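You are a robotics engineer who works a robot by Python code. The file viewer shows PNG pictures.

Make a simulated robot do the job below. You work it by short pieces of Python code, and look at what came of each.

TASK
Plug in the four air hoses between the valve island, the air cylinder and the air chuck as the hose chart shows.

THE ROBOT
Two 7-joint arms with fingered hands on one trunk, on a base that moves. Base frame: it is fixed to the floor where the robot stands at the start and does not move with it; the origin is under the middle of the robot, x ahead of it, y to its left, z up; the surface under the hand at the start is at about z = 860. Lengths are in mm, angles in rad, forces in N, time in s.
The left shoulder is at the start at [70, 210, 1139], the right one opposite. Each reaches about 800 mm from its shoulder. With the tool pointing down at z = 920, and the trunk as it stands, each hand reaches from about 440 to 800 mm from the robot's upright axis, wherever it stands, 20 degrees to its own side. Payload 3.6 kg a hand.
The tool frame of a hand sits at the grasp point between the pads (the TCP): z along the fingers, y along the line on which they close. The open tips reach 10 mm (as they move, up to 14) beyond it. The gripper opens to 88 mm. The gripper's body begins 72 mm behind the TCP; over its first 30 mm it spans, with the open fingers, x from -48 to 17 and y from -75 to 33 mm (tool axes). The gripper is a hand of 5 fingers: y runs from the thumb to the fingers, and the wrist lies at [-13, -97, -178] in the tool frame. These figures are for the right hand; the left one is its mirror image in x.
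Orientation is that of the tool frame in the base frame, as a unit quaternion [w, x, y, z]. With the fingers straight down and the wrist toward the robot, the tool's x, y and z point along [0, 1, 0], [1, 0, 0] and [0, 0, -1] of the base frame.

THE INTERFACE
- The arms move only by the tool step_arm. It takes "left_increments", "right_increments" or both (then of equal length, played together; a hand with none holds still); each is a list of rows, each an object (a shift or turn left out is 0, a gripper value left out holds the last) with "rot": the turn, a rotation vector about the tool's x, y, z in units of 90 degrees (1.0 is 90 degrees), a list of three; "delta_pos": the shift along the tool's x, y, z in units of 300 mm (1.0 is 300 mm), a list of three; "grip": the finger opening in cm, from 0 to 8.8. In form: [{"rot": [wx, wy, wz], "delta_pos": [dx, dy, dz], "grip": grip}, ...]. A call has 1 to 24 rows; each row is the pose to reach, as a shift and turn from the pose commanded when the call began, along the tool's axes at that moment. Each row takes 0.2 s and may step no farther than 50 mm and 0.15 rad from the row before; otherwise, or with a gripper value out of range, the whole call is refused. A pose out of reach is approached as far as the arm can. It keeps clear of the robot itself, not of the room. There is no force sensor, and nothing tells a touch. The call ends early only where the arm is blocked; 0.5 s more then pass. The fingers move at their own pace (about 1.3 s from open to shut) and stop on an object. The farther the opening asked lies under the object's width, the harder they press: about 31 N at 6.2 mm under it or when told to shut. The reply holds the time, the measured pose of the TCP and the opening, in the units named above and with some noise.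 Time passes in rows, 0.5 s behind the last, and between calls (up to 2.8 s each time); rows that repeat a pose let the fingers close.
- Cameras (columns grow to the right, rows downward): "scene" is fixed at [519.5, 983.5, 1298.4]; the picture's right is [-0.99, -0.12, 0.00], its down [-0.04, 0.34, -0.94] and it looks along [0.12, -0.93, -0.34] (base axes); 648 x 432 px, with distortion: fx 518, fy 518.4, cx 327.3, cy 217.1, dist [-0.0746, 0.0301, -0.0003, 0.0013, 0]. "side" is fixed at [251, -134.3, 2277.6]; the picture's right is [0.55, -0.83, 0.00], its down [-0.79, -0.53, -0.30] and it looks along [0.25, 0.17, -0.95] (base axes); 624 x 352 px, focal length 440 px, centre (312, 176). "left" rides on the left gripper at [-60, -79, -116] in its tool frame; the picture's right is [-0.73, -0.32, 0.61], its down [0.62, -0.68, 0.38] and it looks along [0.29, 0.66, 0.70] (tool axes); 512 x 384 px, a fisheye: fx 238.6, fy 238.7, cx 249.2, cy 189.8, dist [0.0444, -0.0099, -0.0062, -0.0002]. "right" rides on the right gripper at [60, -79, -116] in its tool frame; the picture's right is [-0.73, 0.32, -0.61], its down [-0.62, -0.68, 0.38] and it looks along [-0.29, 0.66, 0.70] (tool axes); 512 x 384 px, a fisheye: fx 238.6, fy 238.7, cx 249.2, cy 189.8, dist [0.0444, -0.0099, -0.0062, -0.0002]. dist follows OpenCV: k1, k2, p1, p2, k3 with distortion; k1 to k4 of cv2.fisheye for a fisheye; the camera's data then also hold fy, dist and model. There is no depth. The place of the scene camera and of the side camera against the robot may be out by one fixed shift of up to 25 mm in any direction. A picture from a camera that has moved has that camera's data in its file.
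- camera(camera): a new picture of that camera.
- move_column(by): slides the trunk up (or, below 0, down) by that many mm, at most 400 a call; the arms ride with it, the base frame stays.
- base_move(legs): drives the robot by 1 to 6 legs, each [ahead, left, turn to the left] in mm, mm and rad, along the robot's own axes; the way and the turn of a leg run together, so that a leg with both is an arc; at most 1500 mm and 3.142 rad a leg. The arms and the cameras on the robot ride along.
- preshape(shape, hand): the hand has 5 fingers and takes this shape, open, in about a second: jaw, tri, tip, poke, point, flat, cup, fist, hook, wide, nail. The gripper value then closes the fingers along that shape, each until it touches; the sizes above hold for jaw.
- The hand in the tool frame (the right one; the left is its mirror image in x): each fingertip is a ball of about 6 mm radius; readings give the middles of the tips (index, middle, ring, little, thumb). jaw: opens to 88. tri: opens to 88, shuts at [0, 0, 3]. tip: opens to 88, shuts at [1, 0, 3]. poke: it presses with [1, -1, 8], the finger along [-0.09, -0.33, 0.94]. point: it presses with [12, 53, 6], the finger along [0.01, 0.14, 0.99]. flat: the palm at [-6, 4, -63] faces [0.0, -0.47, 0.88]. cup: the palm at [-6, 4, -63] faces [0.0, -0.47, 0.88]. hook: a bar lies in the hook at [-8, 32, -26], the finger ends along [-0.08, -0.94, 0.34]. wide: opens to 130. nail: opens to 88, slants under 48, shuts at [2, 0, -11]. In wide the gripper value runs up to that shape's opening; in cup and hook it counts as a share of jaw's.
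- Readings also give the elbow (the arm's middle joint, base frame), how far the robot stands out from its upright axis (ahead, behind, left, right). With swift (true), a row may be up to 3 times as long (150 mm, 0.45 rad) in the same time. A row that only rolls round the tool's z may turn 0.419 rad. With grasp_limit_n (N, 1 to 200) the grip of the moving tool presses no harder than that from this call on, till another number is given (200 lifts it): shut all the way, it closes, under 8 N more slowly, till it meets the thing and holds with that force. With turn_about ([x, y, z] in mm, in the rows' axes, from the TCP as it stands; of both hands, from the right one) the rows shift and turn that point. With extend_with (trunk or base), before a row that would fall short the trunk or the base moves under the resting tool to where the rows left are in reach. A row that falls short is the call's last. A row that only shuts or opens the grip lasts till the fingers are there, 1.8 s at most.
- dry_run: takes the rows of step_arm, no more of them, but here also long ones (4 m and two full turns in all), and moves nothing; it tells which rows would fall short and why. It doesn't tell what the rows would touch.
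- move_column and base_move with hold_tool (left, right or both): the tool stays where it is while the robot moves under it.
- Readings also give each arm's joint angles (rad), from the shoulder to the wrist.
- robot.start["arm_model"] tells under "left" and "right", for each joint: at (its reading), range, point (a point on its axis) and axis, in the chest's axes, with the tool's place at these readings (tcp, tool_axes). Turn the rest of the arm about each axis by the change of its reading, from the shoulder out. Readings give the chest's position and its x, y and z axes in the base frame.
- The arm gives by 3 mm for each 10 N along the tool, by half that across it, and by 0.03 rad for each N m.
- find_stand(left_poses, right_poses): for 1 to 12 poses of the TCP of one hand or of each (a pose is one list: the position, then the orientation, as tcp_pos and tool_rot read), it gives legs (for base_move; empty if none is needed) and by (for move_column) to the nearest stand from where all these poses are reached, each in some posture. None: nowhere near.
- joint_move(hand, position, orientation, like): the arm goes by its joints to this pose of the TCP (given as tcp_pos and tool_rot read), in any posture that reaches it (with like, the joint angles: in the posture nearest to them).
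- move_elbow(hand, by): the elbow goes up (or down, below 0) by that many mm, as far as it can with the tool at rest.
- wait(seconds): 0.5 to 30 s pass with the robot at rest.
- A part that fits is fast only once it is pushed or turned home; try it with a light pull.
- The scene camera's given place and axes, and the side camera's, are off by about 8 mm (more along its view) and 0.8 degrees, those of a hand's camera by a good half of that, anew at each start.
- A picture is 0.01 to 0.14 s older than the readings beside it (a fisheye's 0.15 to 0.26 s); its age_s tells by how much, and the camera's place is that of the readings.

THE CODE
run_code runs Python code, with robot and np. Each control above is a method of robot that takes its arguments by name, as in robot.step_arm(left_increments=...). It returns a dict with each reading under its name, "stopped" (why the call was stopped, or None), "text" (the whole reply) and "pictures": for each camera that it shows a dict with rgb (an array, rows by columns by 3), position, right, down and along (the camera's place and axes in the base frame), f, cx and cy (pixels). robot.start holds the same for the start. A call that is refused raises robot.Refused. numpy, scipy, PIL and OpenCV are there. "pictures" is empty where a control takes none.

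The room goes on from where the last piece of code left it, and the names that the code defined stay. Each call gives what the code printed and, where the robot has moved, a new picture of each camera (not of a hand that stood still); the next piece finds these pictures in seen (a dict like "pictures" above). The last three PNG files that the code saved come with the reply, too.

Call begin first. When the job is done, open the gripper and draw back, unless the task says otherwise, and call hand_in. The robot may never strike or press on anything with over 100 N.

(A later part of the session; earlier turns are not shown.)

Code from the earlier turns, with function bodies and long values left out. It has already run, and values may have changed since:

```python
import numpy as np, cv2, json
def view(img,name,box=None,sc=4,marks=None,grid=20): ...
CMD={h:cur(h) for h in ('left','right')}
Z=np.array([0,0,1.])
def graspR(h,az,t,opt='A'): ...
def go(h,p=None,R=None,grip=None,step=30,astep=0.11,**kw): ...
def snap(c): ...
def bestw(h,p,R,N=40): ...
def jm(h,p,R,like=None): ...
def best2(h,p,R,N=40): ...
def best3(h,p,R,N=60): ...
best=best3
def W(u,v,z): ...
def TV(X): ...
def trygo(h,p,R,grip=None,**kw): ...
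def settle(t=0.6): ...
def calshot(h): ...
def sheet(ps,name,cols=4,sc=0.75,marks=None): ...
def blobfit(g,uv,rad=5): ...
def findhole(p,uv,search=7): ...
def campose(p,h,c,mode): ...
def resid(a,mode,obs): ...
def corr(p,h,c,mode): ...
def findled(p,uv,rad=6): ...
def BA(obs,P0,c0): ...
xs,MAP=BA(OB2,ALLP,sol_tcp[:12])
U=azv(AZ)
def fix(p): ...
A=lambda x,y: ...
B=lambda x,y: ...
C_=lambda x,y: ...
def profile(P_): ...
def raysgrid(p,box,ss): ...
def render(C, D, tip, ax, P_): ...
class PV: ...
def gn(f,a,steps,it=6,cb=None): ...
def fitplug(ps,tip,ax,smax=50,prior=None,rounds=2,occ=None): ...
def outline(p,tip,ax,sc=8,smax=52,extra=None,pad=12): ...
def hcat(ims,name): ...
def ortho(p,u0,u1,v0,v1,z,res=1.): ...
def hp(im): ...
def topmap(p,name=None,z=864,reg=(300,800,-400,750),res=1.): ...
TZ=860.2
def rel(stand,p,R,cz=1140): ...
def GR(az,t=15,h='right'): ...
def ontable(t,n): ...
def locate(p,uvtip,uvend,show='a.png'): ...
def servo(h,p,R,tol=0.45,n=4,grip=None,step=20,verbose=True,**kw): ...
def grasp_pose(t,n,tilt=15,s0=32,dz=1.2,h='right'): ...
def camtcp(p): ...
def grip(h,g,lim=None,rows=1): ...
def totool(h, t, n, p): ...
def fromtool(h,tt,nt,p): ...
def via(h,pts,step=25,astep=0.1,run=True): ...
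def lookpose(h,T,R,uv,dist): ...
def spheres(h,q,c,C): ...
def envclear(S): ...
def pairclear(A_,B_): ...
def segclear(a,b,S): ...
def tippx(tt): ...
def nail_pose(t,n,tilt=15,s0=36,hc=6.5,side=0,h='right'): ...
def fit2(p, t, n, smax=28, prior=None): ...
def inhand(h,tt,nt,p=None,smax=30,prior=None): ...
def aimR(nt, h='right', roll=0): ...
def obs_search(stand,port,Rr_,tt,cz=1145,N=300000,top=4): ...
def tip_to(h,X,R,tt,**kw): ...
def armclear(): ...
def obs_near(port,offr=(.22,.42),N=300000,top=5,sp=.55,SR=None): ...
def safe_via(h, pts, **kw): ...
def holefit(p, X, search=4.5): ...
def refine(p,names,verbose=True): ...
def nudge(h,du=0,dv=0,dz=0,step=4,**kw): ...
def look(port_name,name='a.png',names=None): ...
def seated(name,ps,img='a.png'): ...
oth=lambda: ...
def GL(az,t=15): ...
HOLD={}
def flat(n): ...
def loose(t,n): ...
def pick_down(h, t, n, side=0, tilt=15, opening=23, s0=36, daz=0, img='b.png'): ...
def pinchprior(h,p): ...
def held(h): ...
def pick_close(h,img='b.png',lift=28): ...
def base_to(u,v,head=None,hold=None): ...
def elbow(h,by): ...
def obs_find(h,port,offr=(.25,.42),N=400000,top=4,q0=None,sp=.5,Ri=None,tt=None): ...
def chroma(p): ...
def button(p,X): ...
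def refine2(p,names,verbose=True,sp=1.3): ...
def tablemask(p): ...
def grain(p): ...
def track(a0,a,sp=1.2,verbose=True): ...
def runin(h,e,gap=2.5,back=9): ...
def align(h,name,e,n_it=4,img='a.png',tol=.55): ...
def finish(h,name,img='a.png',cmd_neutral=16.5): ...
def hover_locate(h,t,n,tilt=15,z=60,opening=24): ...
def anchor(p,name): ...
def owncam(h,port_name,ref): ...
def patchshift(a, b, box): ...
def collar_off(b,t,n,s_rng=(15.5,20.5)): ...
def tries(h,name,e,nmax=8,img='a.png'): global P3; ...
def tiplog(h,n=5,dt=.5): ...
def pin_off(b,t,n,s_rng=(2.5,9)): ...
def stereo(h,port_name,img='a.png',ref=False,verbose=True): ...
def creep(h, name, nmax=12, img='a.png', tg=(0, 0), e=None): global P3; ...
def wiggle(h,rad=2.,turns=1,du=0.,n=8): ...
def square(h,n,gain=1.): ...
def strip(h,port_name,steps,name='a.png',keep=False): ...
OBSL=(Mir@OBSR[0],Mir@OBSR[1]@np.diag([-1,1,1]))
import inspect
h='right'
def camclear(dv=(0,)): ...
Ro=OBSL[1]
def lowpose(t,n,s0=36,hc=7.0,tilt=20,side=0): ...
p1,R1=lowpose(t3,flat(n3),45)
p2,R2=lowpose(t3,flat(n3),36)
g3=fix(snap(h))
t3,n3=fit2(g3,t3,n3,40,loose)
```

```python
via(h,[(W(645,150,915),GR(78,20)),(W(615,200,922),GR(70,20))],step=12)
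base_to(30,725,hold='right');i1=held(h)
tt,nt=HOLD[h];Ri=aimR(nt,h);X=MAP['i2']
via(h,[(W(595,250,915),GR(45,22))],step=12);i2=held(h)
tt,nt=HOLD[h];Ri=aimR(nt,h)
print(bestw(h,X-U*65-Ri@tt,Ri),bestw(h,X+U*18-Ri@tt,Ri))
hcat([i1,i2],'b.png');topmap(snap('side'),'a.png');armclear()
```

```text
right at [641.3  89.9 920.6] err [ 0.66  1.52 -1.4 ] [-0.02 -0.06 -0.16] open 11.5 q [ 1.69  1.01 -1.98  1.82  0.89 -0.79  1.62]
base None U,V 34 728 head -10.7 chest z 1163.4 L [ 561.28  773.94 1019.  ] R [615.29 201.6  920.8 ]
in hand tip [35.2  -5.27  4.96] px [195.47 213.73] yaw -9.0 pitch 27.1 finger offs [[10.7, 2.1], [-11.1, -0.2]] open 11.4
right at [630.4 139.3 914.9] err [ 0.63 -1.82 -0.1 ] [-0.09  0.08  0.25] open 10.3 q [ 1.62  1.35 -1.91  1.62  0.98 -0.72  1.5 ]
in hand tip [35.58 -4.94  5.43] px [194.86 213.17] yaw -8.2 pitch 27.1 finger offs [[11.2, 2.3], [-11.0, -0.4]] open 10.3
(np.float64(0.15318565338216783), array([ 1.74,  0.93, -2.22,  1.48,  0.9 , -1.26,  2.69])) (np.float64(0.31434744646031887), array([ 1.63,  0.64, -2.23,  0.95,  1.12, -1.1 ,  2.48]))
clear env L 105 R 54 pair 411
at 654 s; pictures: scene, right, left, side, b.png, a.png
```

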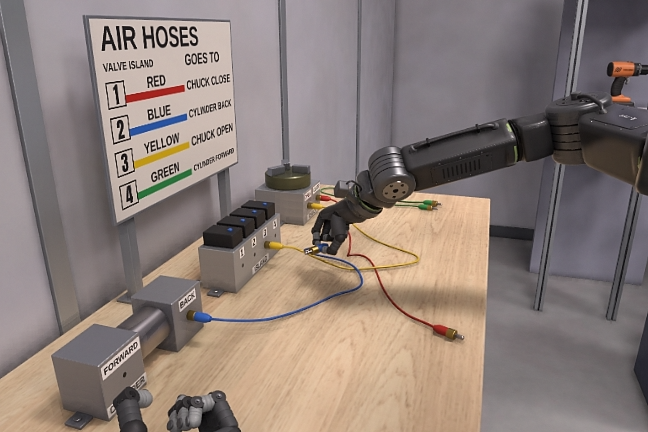

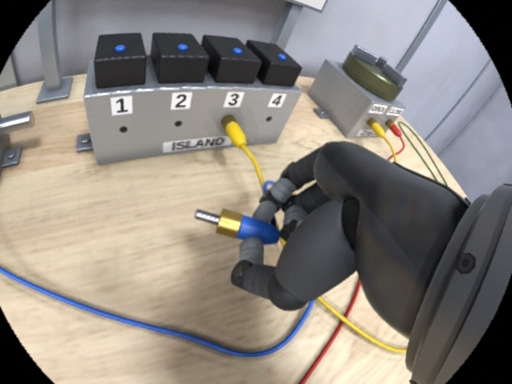

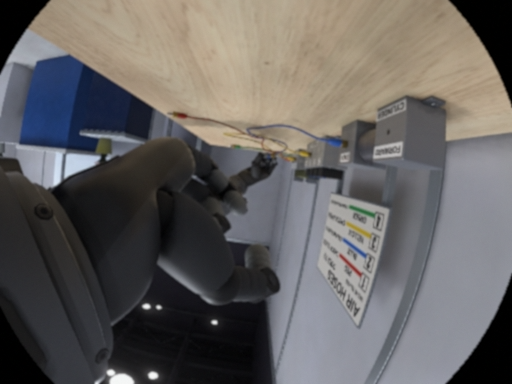

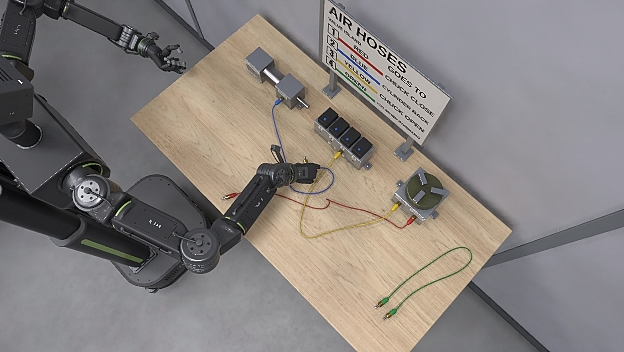

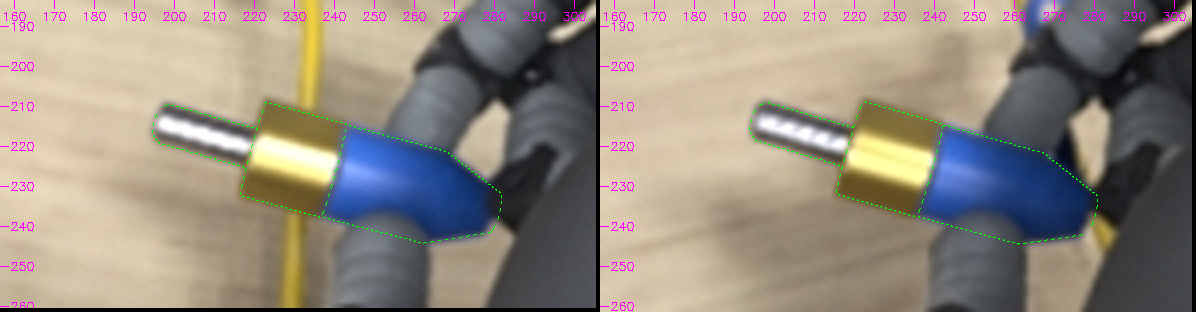

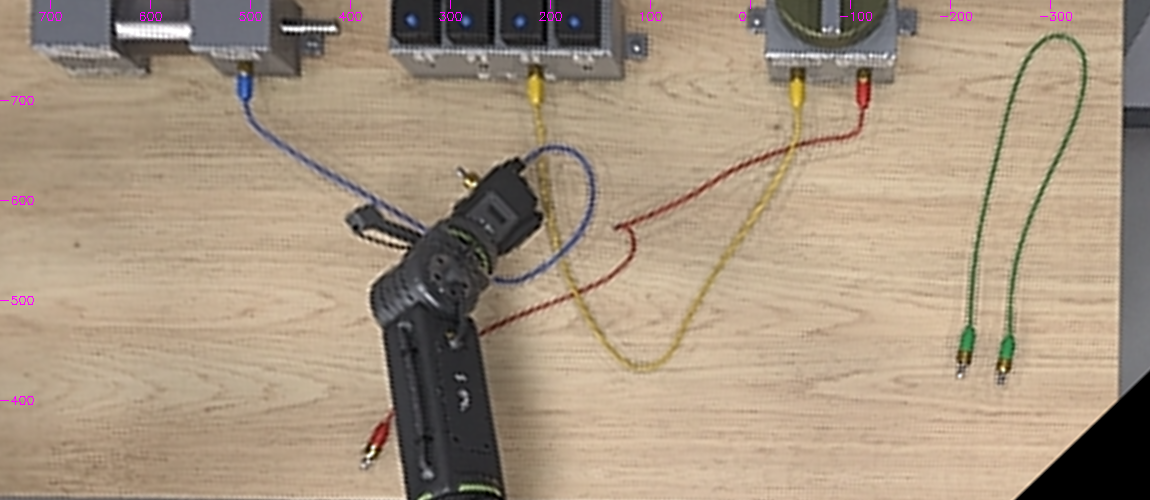

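```python
via(h,[(W(630,285,908),GR(50,22)),(W(636,310,902),GR(35,24)),(W(632,290,896),GR(10,26)),(X-U*52-Ri@tt,Ri)],step=10)
i2=held(h);hcat([i2],'b.png');topmap(snap('side'),'a.png');armclear()
```

```text
right at [669.4 143.  890.2] err [-0.05 -0.64 -0.92] [0.18 0.04 0.17] open 10.2 q [ 1.44  0.98 -1.75  1.43  0.74 -1.39  2.52]
in hand tip [35.73 -4.81  5.23] px [194.9  212.74] yaw -7.8 pitch 26.8 finger offs [[11.3, 2.3], [-10.9, -0.3]] open 10.2
clear env L 105 R 30 pair 321
at 658 s; pictures: scene, right, side, b.png, a.png
```

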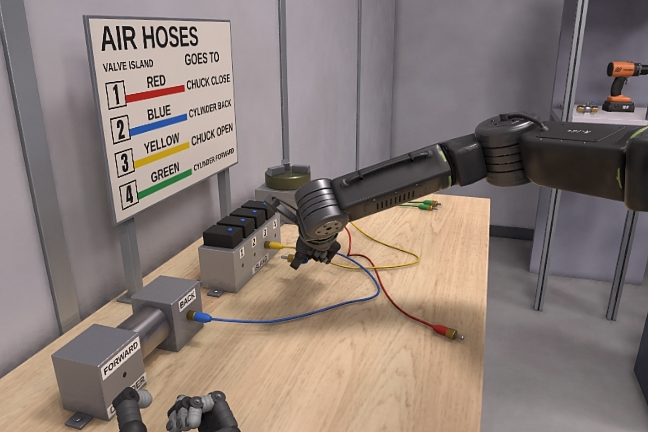

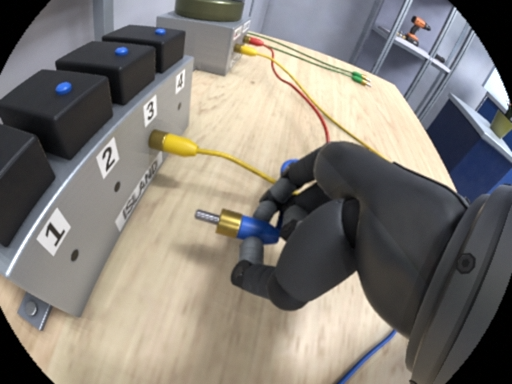

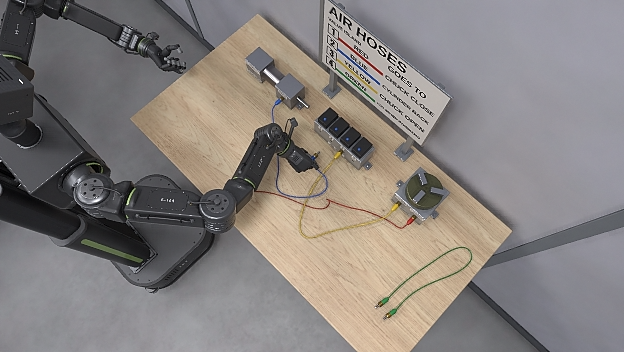

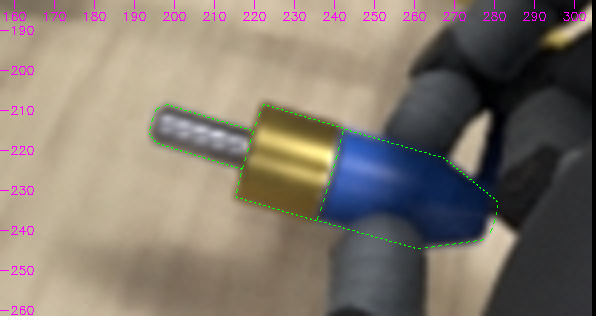

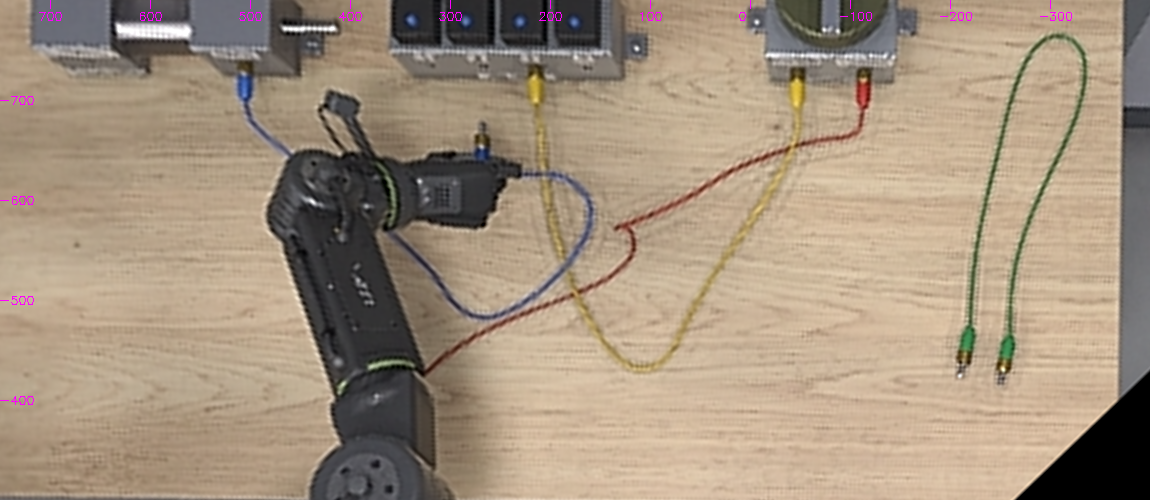

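```python
grip(h,0,12,2)
po=X+OBSL[0]
ok=safe_via('left',[(po+W(-10,120,20),Ro),(po+W(0,8,0),Ro)])
i=held(h);tt,nt=HOLD[h];Ri=aimR(nt,h);tip_to(h,X-U*35,Ri,tt,step=6,astep=.02);settle()
armclear()
e,n=stereo(h,'i2','a.png')
```

```text
grip None 10.3 [[2.5, 10.9, -10.3], [-7.4, -2.3, -48.0], [1.9, -10.7, -11.6]] err [-0.94 -0.71 -0.02]
path clear env 61 other 34
left at [667.  340.6 988.4] err [-1.6  -0.73  1.26] [ 0.13 -0.09 -0.15] open 24.4 q [ 1.33 -0.03 -1.81  1.17 -1.91 -0.24  1.03]
in hand tip [35.61 -5.5   4.99] px [194.71 213.62] yaw -8.0 pitch 27.4 finger offs [[10.8, 2.0], [-10.3, 0.2]] open 10.3
right at [685.6 138.5 890. ] err [-0.62 -1.4  -0.52] [-0.04 -0.04  0.02] open 10.3 q [ 1.5   0.92 -1.85  1.34  0.79 -1.33  2.53]
clear env L 63 R 29 pair 29
right 376 res [('i1', [-0.1, 0.2]), ('i2', [0.0, -0.3]), ('i4', [-0.0, -0.4]), ('l2', [0.1, 0.5]), ('l3', [0.2, 0.2]), ('l4', [0.1, 0.2])] shift [-1.11 -0.43  0.78] rot [ 0.06  0.04 -0.  ]
   anchors []
left 377 res [('i1', [0.1, -0.0]), ('i2', [-0.0, 0.1])] shift [-0.96 -0.52  0.28] rot [-0.01  0.   -0.05]
TIP [-36.66  -0.94   1.62] yaw 0.7 pitch 1.4 collar 0.3 w 13.7 pin 1.1 (0.41 0.13) px [194.7 213.7] d 138.8
at 664 s; pictures: scene, right, left, side, a.png
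```

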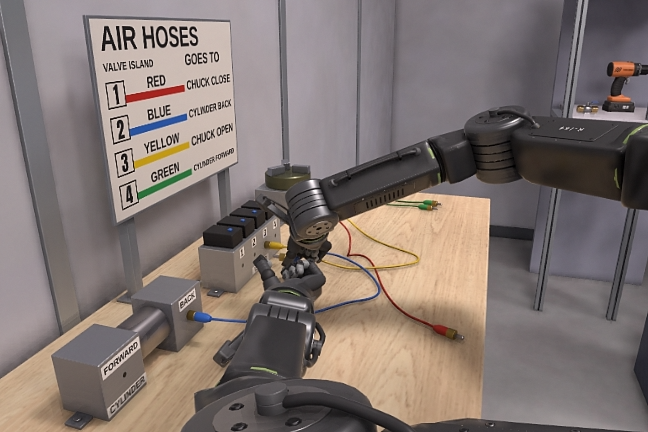

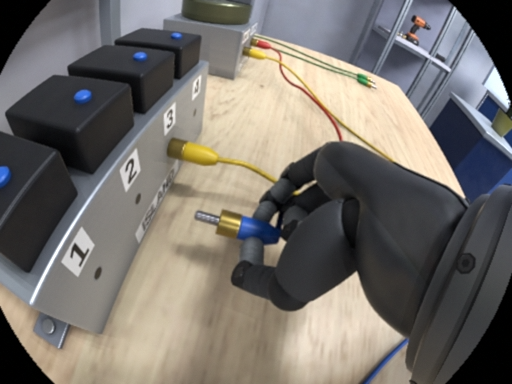

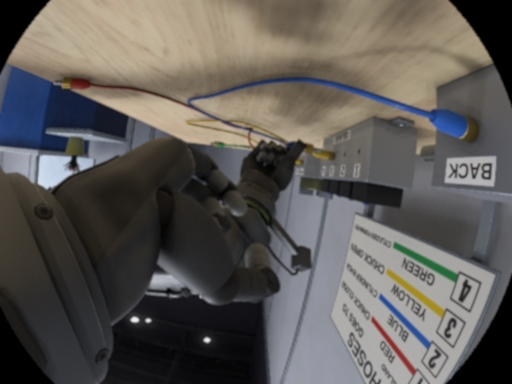

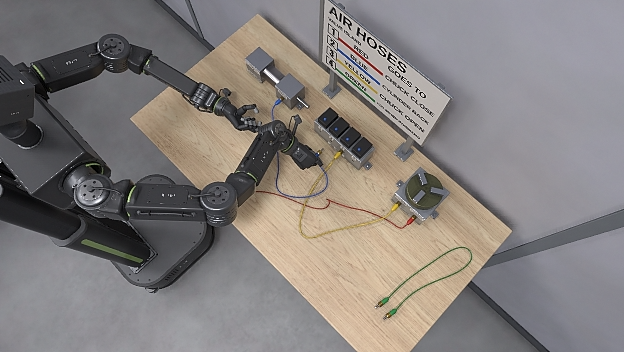

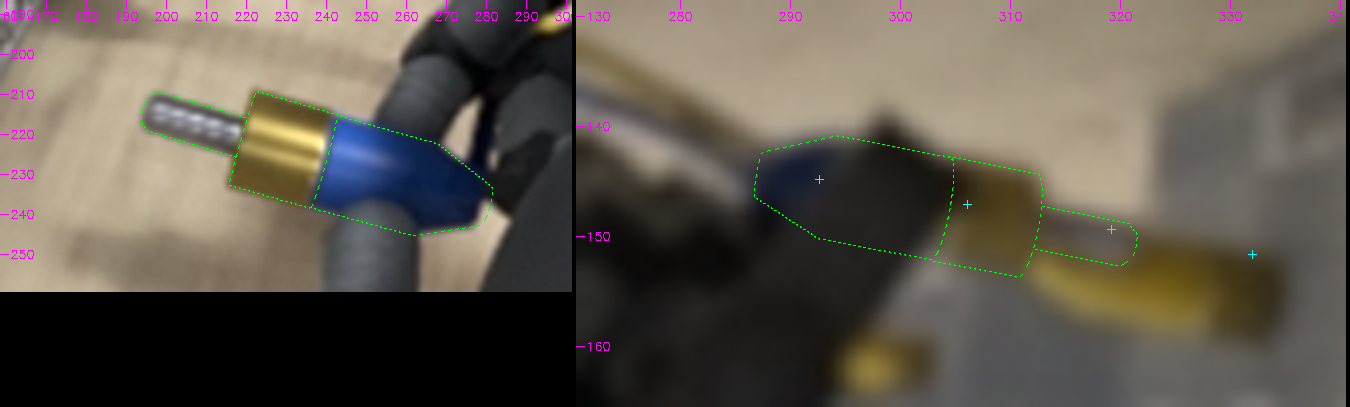

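```python
ok=safe_via('left',[(po+W(0,50,25),Ro),(po+W(5,55,68),Ro)]);armclear();settle()
square(h,n,0.7);settle()
e,n=stereo(h,'i2','a.png')
```

```text
path clear env 67 other 34
left at [ 681.5  386.2 1057.4] err [-0.31 -0.51  2.26] [ 0.27 -0.06 -0.21] open 24.4 q [ 1.45  0.16 -1.73  1.42 -1.84 -0.12  1.01]
clear env L 120 R 28 pair 44
turn by [-0.    1.   -0.49]
right at [685.8 139.8 890.6] err [-0.24 -0.43 -0.51] [ 0.09 -0.03 -0.06] open 10.3 q [ 1.5   0.91 -1.85  1.33  0.81 -1.34  2.52]
right 378 res [('i1', [-0.1, 0.2]), ('i2', [0.0, -0.3]), ('i4', [-0.1, -0.3]), ('l2', [-0.0, 0.5]), ('l3', [0.1, 0.1]), ('l4', [0.1, 0.2])] shift [-1.3  -0.56  0.98] rot [ 0.09  0.02 -0.05]
   anchors []
left 379 res [('i1', [0.0, -0.0]), ('i2', [-0.0, -0.0])] shift [-0.55 -0.38  0.49] rot [-0.03  0.   -0.03]
TIP [-36.58  -0.64   0.92] yaw -0.2 pitch -0.2 collar 0.0 w 13.1 pin -0.2 (0.36 0.10) px [194.6 213.6] d 139.4
at 668 s; pictures: scene, left, side, a.png
```

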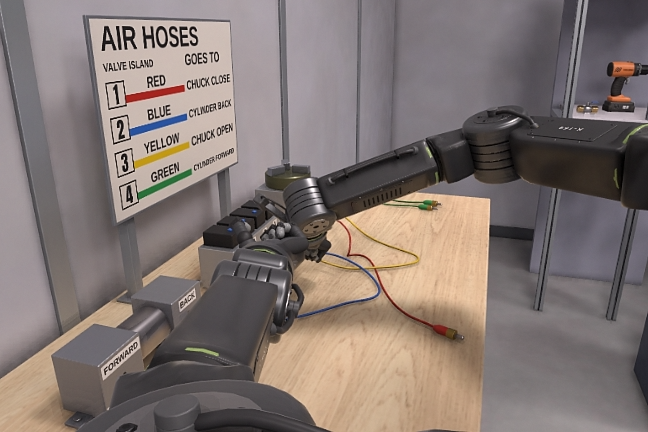

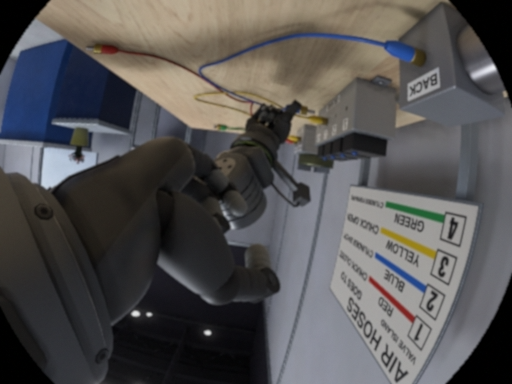

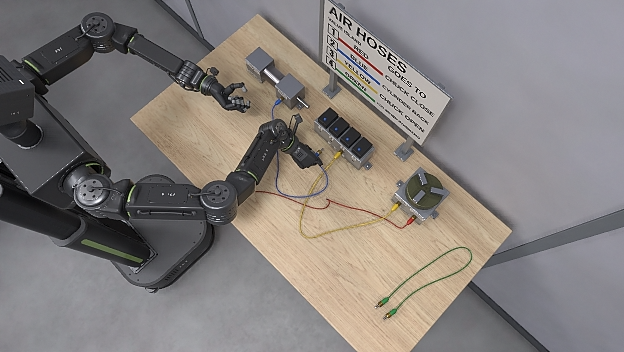

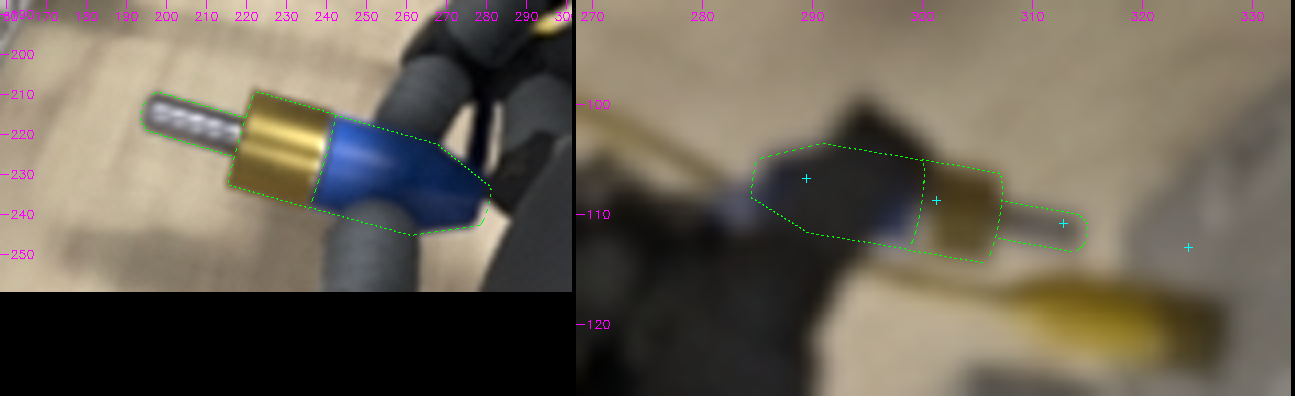

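```python
runin(h,e,5,9);settle()
ok=creep(h,'i2');print(ok)
armclear()
```

```text
TIP [-5.94  2.19  3.56] yaw -0.7 pitch -0.4 collar 6.8 w 13.9 pin -0.8 (0.24 0.06) px [194.8 213.4] d 134.7
TIP [-4.93 -0.17 -0.86] yaw -0.1 pitch 0.9 collar 7.5 w 12.8 pin -1.7 (0.29 0.06) px [194.1 213. ] d 137.5
TIP [-2.7  -1.23 -0.11] yaw -2.1 pitch -2.7 collar 6.9 w 13.6 pin -1.1 (0.26 0.01) px [194.4 213.3] d 138.3
TIP [-1.87 -0.44 -0.54] yaw -0.9 pitch -0.9 collar 7.4 w 14.7 pin -1.1 (0.30 0.02) px [194.2 213.2] d 137.9
TIP [-2.18  0.12  0.15] yaw -2.0 pitch -2.5 collar 7.5 w 14.4 pin -1.1 (0.27 0.01) px [194.4 213.2] d 137.7
TIP [ 1.79 -1.53 -1.58] yaw -3.6 pitch -3.6 collar 2.3 w 14.0 pin 2.0 (0.33 0.03) px [199.4 214.2] d 139.2
MISS
False
clear env L 120 R 22 pair 51
at 679 s; pictures: scene, right, side, a.png
```

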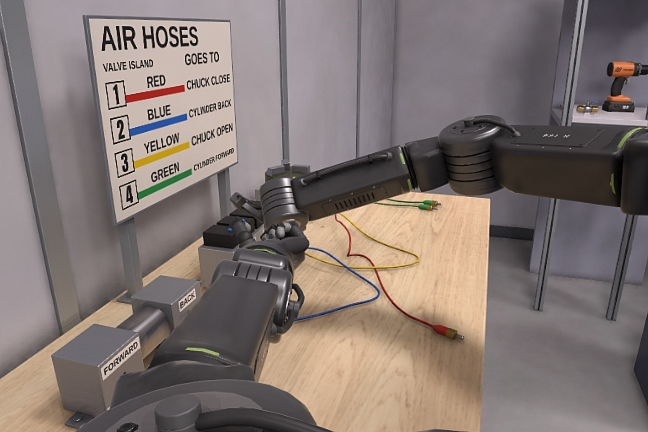

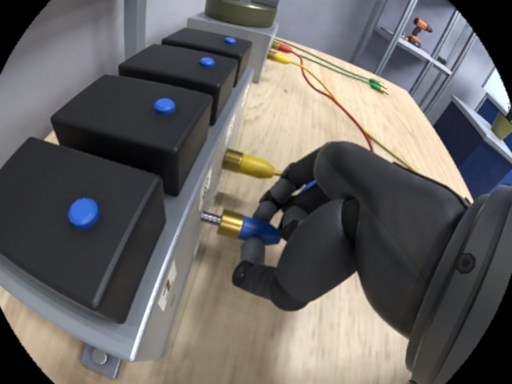

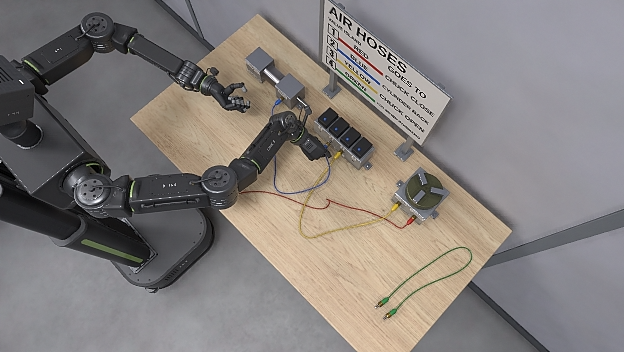

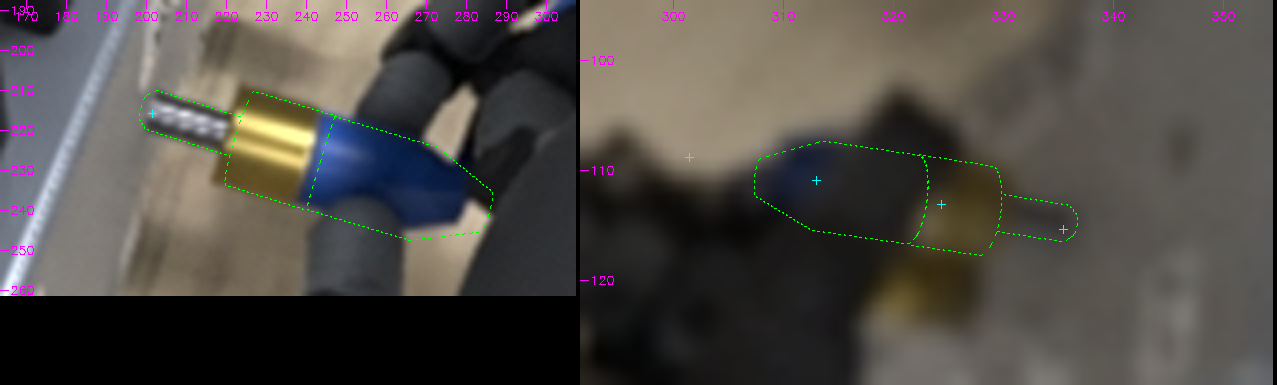

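```python
a=snap(h);b=snap('left')
rgb=np.clip(b['rgb'].astype(float)*2.0,0,255).astype(np.uint8)
hcat([view(a['rgb'],None,(180,185,260,255),9,None,10),view(rgb,None,(310,95,350,130),18,None,10)],'b.png')
strip(h,'i2',[None])
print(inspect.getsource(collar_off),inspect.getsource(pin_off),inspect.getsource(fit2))
```

```text
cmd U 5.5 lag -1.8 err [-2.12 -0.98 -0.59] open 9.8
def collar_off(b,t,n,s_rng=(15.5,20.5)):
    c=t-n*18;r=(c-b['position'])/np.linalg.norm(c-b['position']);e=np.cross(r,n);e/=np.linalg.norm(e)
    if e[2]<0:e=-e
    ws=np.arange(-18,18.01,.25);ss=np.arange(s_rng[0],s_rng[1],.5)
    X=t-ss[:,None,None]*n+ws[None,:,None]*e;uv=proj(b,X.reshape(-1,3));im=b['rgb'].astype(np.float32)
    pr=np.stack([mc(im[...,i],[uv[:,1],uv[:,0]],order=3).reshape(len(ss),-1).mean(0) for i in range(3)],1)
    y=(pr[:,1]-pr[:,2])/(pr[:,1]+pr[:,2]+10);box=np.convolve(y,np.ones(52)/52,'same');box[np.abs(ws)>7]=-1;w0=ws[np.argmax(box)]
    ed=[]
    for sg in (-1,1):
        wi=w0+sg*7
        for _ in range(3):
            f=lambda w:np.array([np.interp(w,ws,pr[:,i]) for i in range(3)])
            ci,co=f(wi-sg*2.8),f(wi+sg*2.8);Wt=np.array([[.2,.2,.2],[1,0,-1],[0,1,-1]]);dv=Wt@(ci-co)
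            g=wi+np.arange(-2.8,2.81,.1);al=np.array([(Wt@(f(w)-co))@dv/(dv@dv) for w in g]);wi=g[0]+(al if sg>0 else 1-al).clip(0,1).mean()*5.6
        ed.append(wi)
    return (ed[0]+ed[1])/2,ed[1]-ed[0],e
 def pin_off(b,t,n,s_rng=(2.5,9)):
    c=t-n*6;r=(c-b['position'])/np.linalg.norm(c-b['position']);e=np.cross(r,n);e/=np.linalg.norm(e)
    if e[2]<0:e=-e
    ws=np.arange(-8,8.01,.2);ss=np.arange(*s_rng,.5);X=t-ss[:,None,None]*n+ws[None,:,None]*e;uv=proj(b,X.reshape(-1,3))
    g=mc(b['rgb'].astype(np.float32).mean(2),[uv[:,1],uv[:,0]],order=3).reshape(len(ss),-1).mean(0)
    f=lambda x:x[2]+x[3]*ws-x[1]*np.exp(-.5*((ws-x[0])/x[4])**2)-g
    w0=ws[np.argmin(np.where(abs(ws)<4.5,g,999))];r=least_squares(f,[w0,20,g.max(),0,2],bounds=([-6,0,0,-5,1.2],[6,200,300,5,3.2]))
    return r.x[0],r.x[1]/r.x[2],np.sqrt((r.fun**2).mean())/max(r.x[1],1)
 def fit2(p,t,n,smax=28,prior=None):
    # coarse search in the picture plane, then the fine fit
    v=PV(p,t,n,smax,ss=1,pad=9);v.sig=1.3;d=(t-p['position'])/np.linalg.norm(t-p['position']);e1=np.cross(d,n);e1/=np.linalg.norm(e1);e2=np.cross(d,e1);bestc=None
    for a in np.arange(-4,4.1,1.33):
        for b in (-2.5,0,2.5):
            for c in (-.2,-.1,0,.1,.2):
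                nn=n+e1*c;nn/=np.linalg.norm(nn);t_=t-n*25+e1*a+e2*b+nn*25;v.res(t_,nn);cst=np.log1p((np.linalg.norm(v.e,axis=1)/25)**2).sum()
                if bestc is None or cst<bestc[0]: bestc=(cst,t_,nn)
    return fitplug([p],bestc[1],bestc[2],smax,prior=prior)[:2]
at 679 s; pictures: b.png, a.png
```

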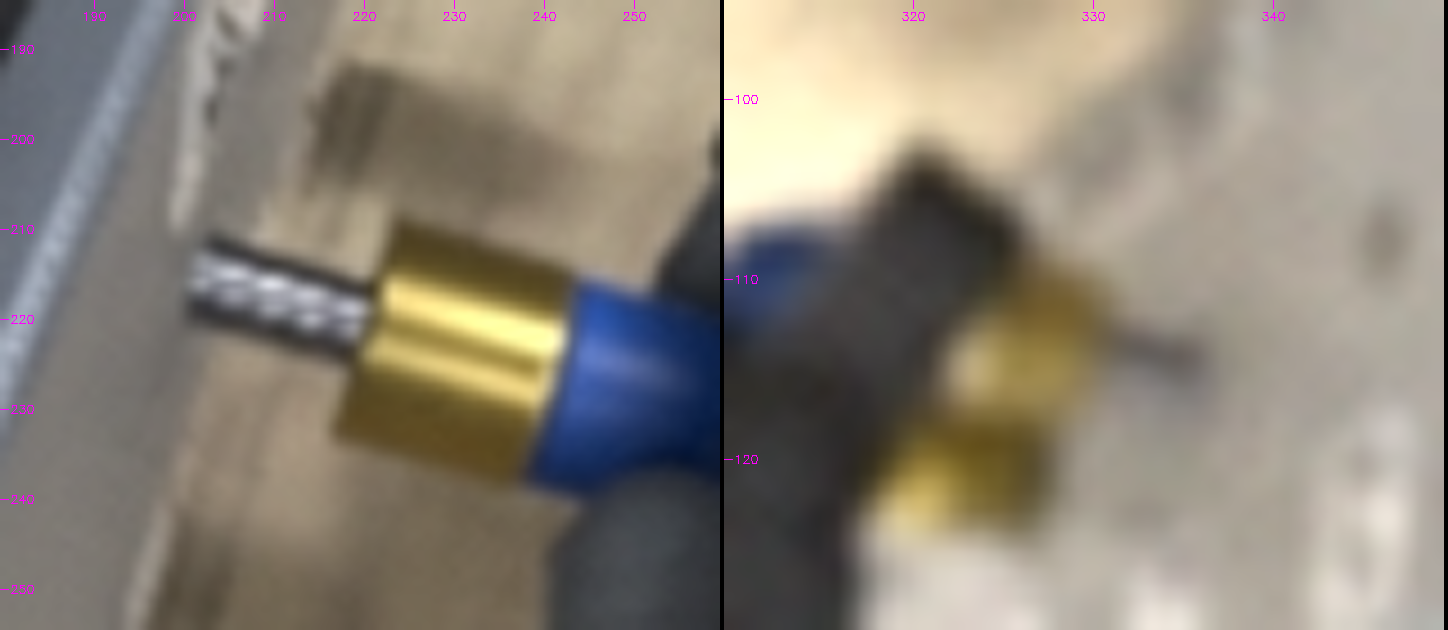

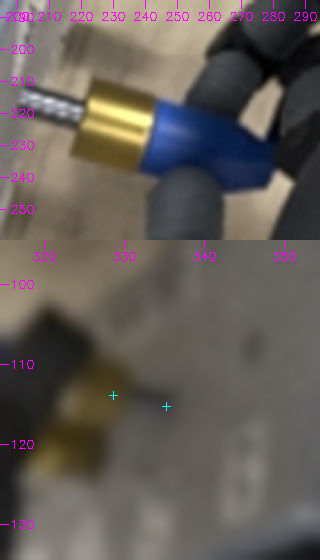

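```python
strip(h,'i2',[3.5])
grip(h,0,22,2)
strip(h,'i2',[None,4,3],keep=True)
```

```text
cmd U 9.0 lag -1.8 err [-1.71 -0.07  1.01] open 8.8
grip None 8.8 [[3.0, 9.8, -11.1], [-7.3, -1.7, -48.5], [1.2, -10.5, -11.8]] err [-1.39  0.39  0.71]
cmd U 9.0 lag -1.5 err [-1.39  0.39  0.71] open 8.8
cmd U 13.0 lag -3.1 err [-2.94  0.32  0.91] open 8.8
cmd U 16.0 lag -3.7 err [-2.91 -1.88  0.51] open 8.9
at 683 s; pictures: scene, right, side, a.png
```

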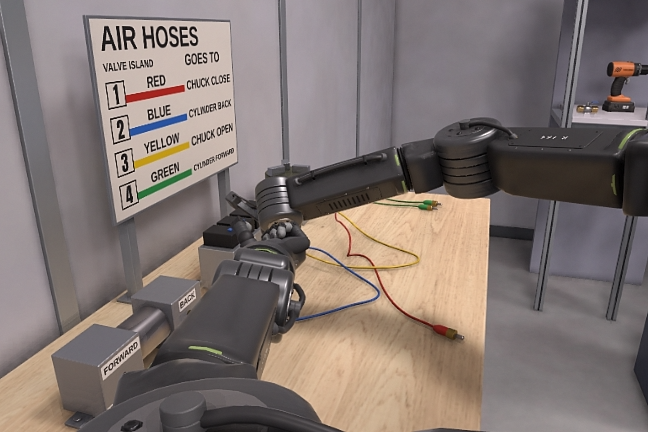

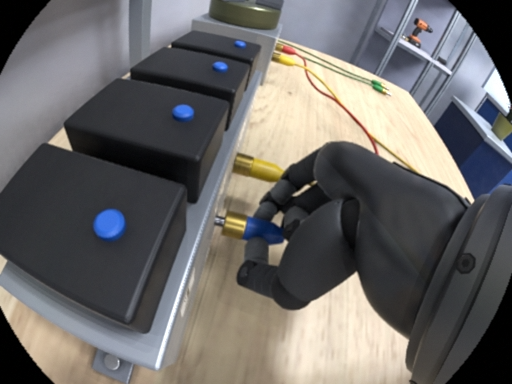

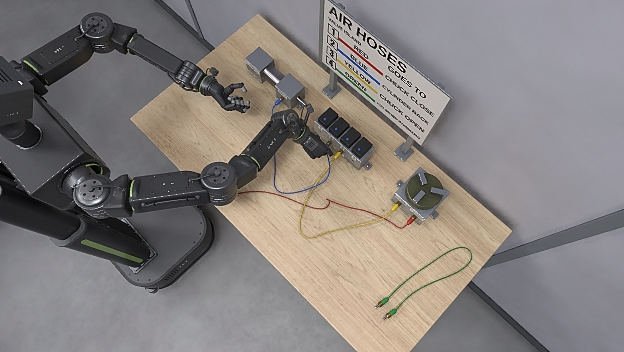

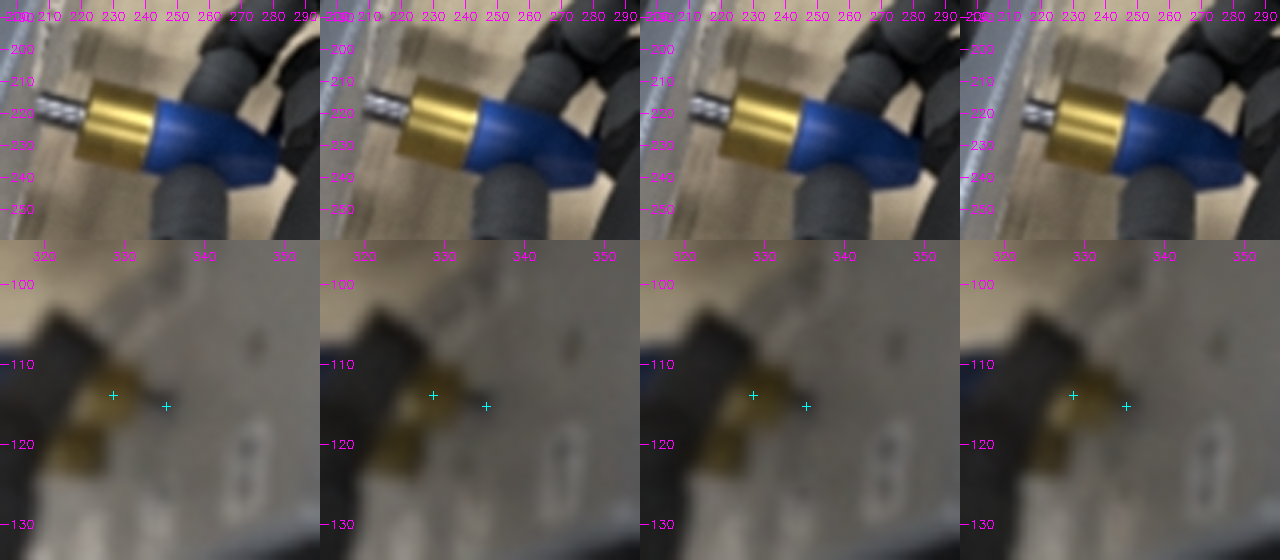

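```python
strip(h,'i2',[(2.5,1,0),(2.5,.3,0)])
```

```text
cmd U 18.5 lag -4.5 err [-4.44 -1.48  0.31] open 9.1
cmd U 21.0 lag -3.1 err [-4.46 -1.44  0.61] open 9.2
at 685 s; pictures: scene, right, side, a.png
```

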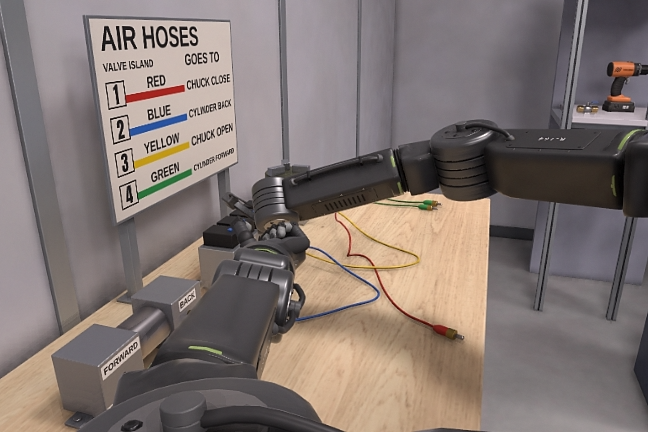

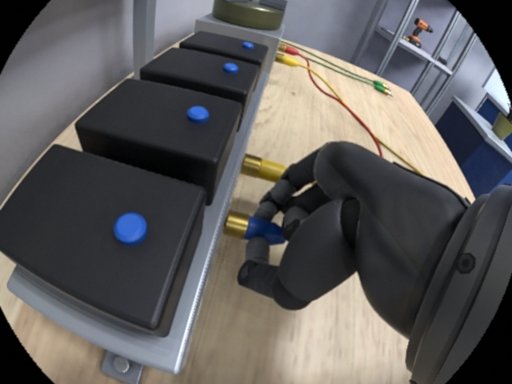

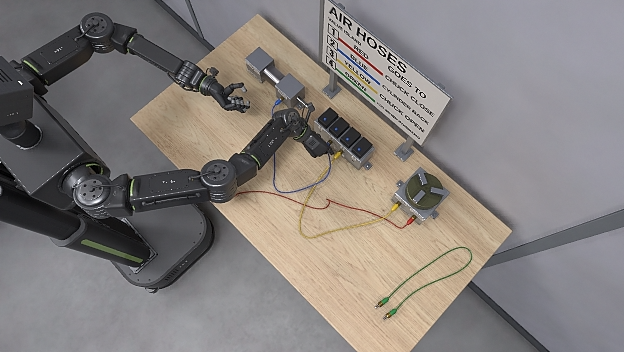

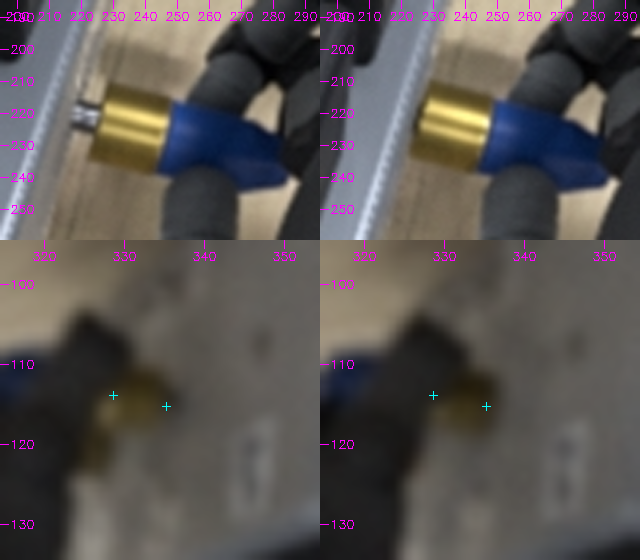

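```python
strip(h,'i2',[None,1.5,1.5])
```

```text
cmd U 21.0 lag -3.1 err [-4.46 -1.44  0.61] open 9.2
cmd U 22.5 lag -4.4 err [-5.74 -1.5   0.81] open 9.2
cmd U 24.0 lag -4.8 err [-5.7  -1.63  1.51] open 9.2
at 686 s; pictures: scene, side, a.png
```

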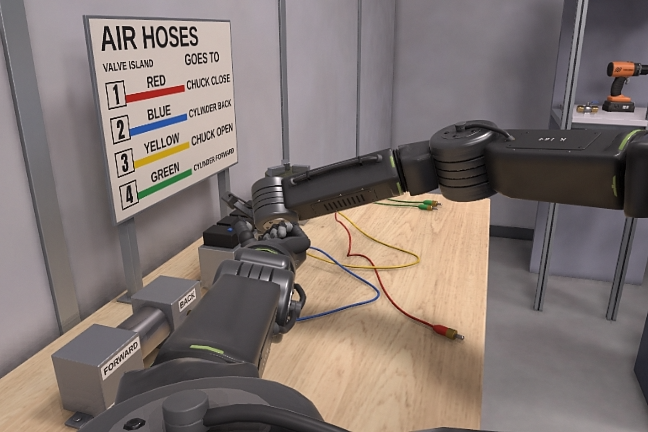

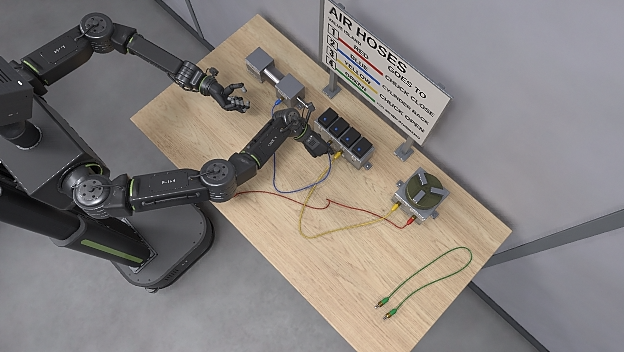

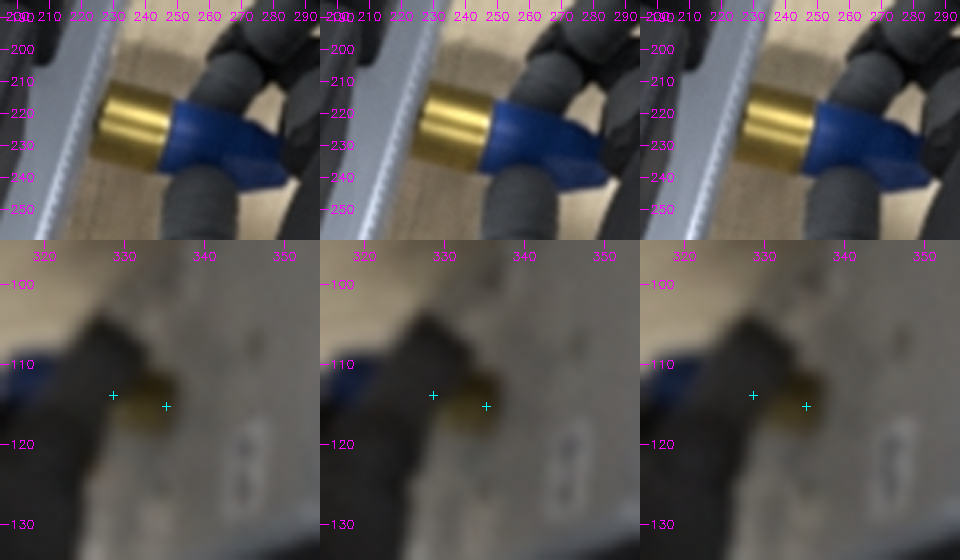

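```python
finish(h,'i2','a.png',17.5)
```

```text
grip None 8.7 [[3.8, 11.6, -9.9], [-7.5, -1.0, -50.1], [1.0, -9.7, -11.5]] err [-1.   -0.64  1.71]
cmd U 17.5 lag -1.6 err [-1.   -0.64  1.71] open 8.7
cmd U 12.5 lag 2.5 err [ 2.91 -0.22  0.51] open 9.1
grip None 25.8 [[1.2, 19.6, -8.9], [-8.0, -3.3, -39.6], [1.0, -18.9, -12.2]] err [-0.53  0.08  2.21]
right collar gap 0.50 mm
left collar gap -0.25 mm
at 695 s; pictures: scene, right, side, a.png
```

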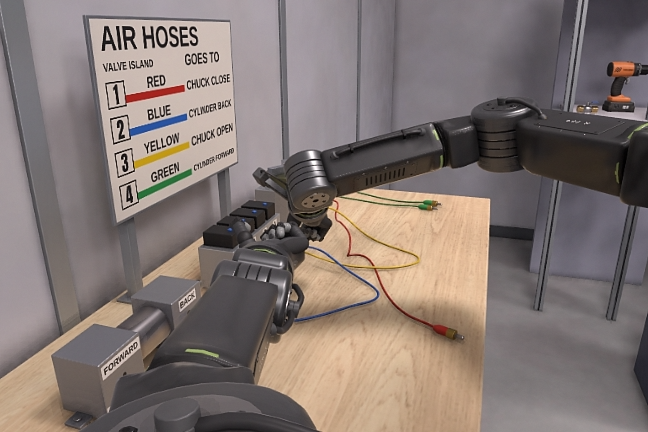

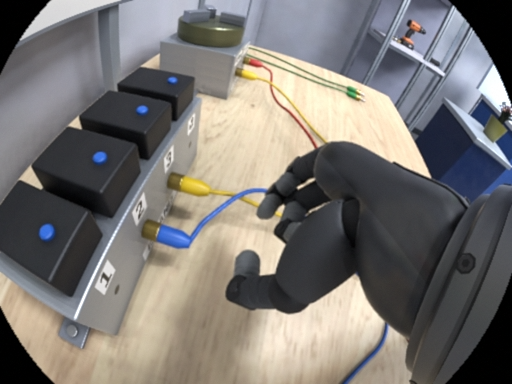

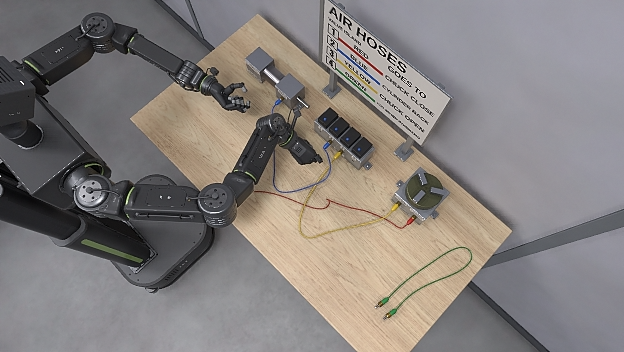

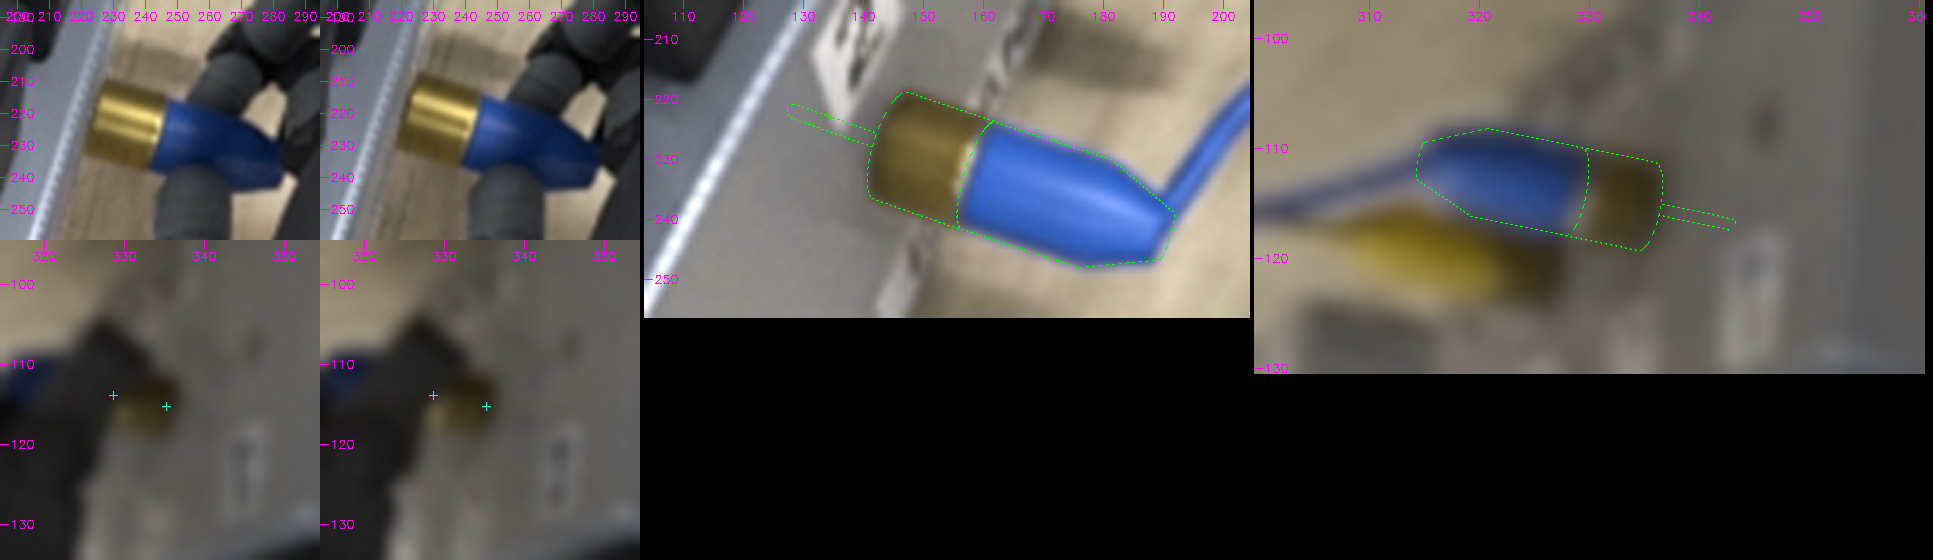

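```python
safe_via('left',[(W(580,800,1050),Ro)])
for sv in (600,660,728,790):
    print(sv,[round(best(h,*rel((30,sv),p,R))[0],2) for p,R in [(W(370,370,857),GR(150,20)),(W(370,370,950),GR(150,20)),(W(450,380,910),GR(100,20)),(W(540,350,920),GR(55,20)),(MAP['i1']-U*65-Ri@tt,Ri)]])
safe_via(h,[(W(560,300,1000),GR(50,20)),(W(470,330,1000),GR(100,20)),(W(400,350,970),GR(145,20))])
grip(h,22);g0=fix(snap(h));hcat([view(g0['rgb'],None,(150,150,330,310),5,None,10)],'a.png')
```

```text
path clear env 118 other 67
left at [ 711.6  685.3 1050.6] err [-0.42  0.16  0.6 ] [ 0.28  0.03 -0.16] open 24.4 q [ 1.85  0.9  -2.3   1.84 -2.34 -0.61  1.51]
600 [np.float64(0.37), np.float64(0.29), np.float64(0.19), np.float64(0.32), -1]
660 [np.float64(0.49), np.float64(0.33), np.float64(0.28), np.float64(0.37), np.float64(0.05)]
728 [np.float64(0.38), np.float64(0.19), np.float64(0.44), np.float64(0.48), np.float64(0.13)]
790 [np.float64(0.26), np.float64(0.09), np.float64(0.62), np.float64(0.61), np.float64(0.2)]
path clear env 72 other 349
right at [454.3 274.  971.2] err [-1.17  0.05  1.2 ] [ 0.07  0.06 -0.  ] open 24.9 q [ 1.67  1.62 -1.73  1.8   2.25 -1.29 -0.8 ]
grip None 20.6 [[2.1, 15.7, -9.7], [-6.8, -3.6, -39.7], [2.5, -17.3, -10.6]] err [-1.14 -0.26  1.1 ]
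at 706 s; pictures: scene, right, left, side, a.png
```

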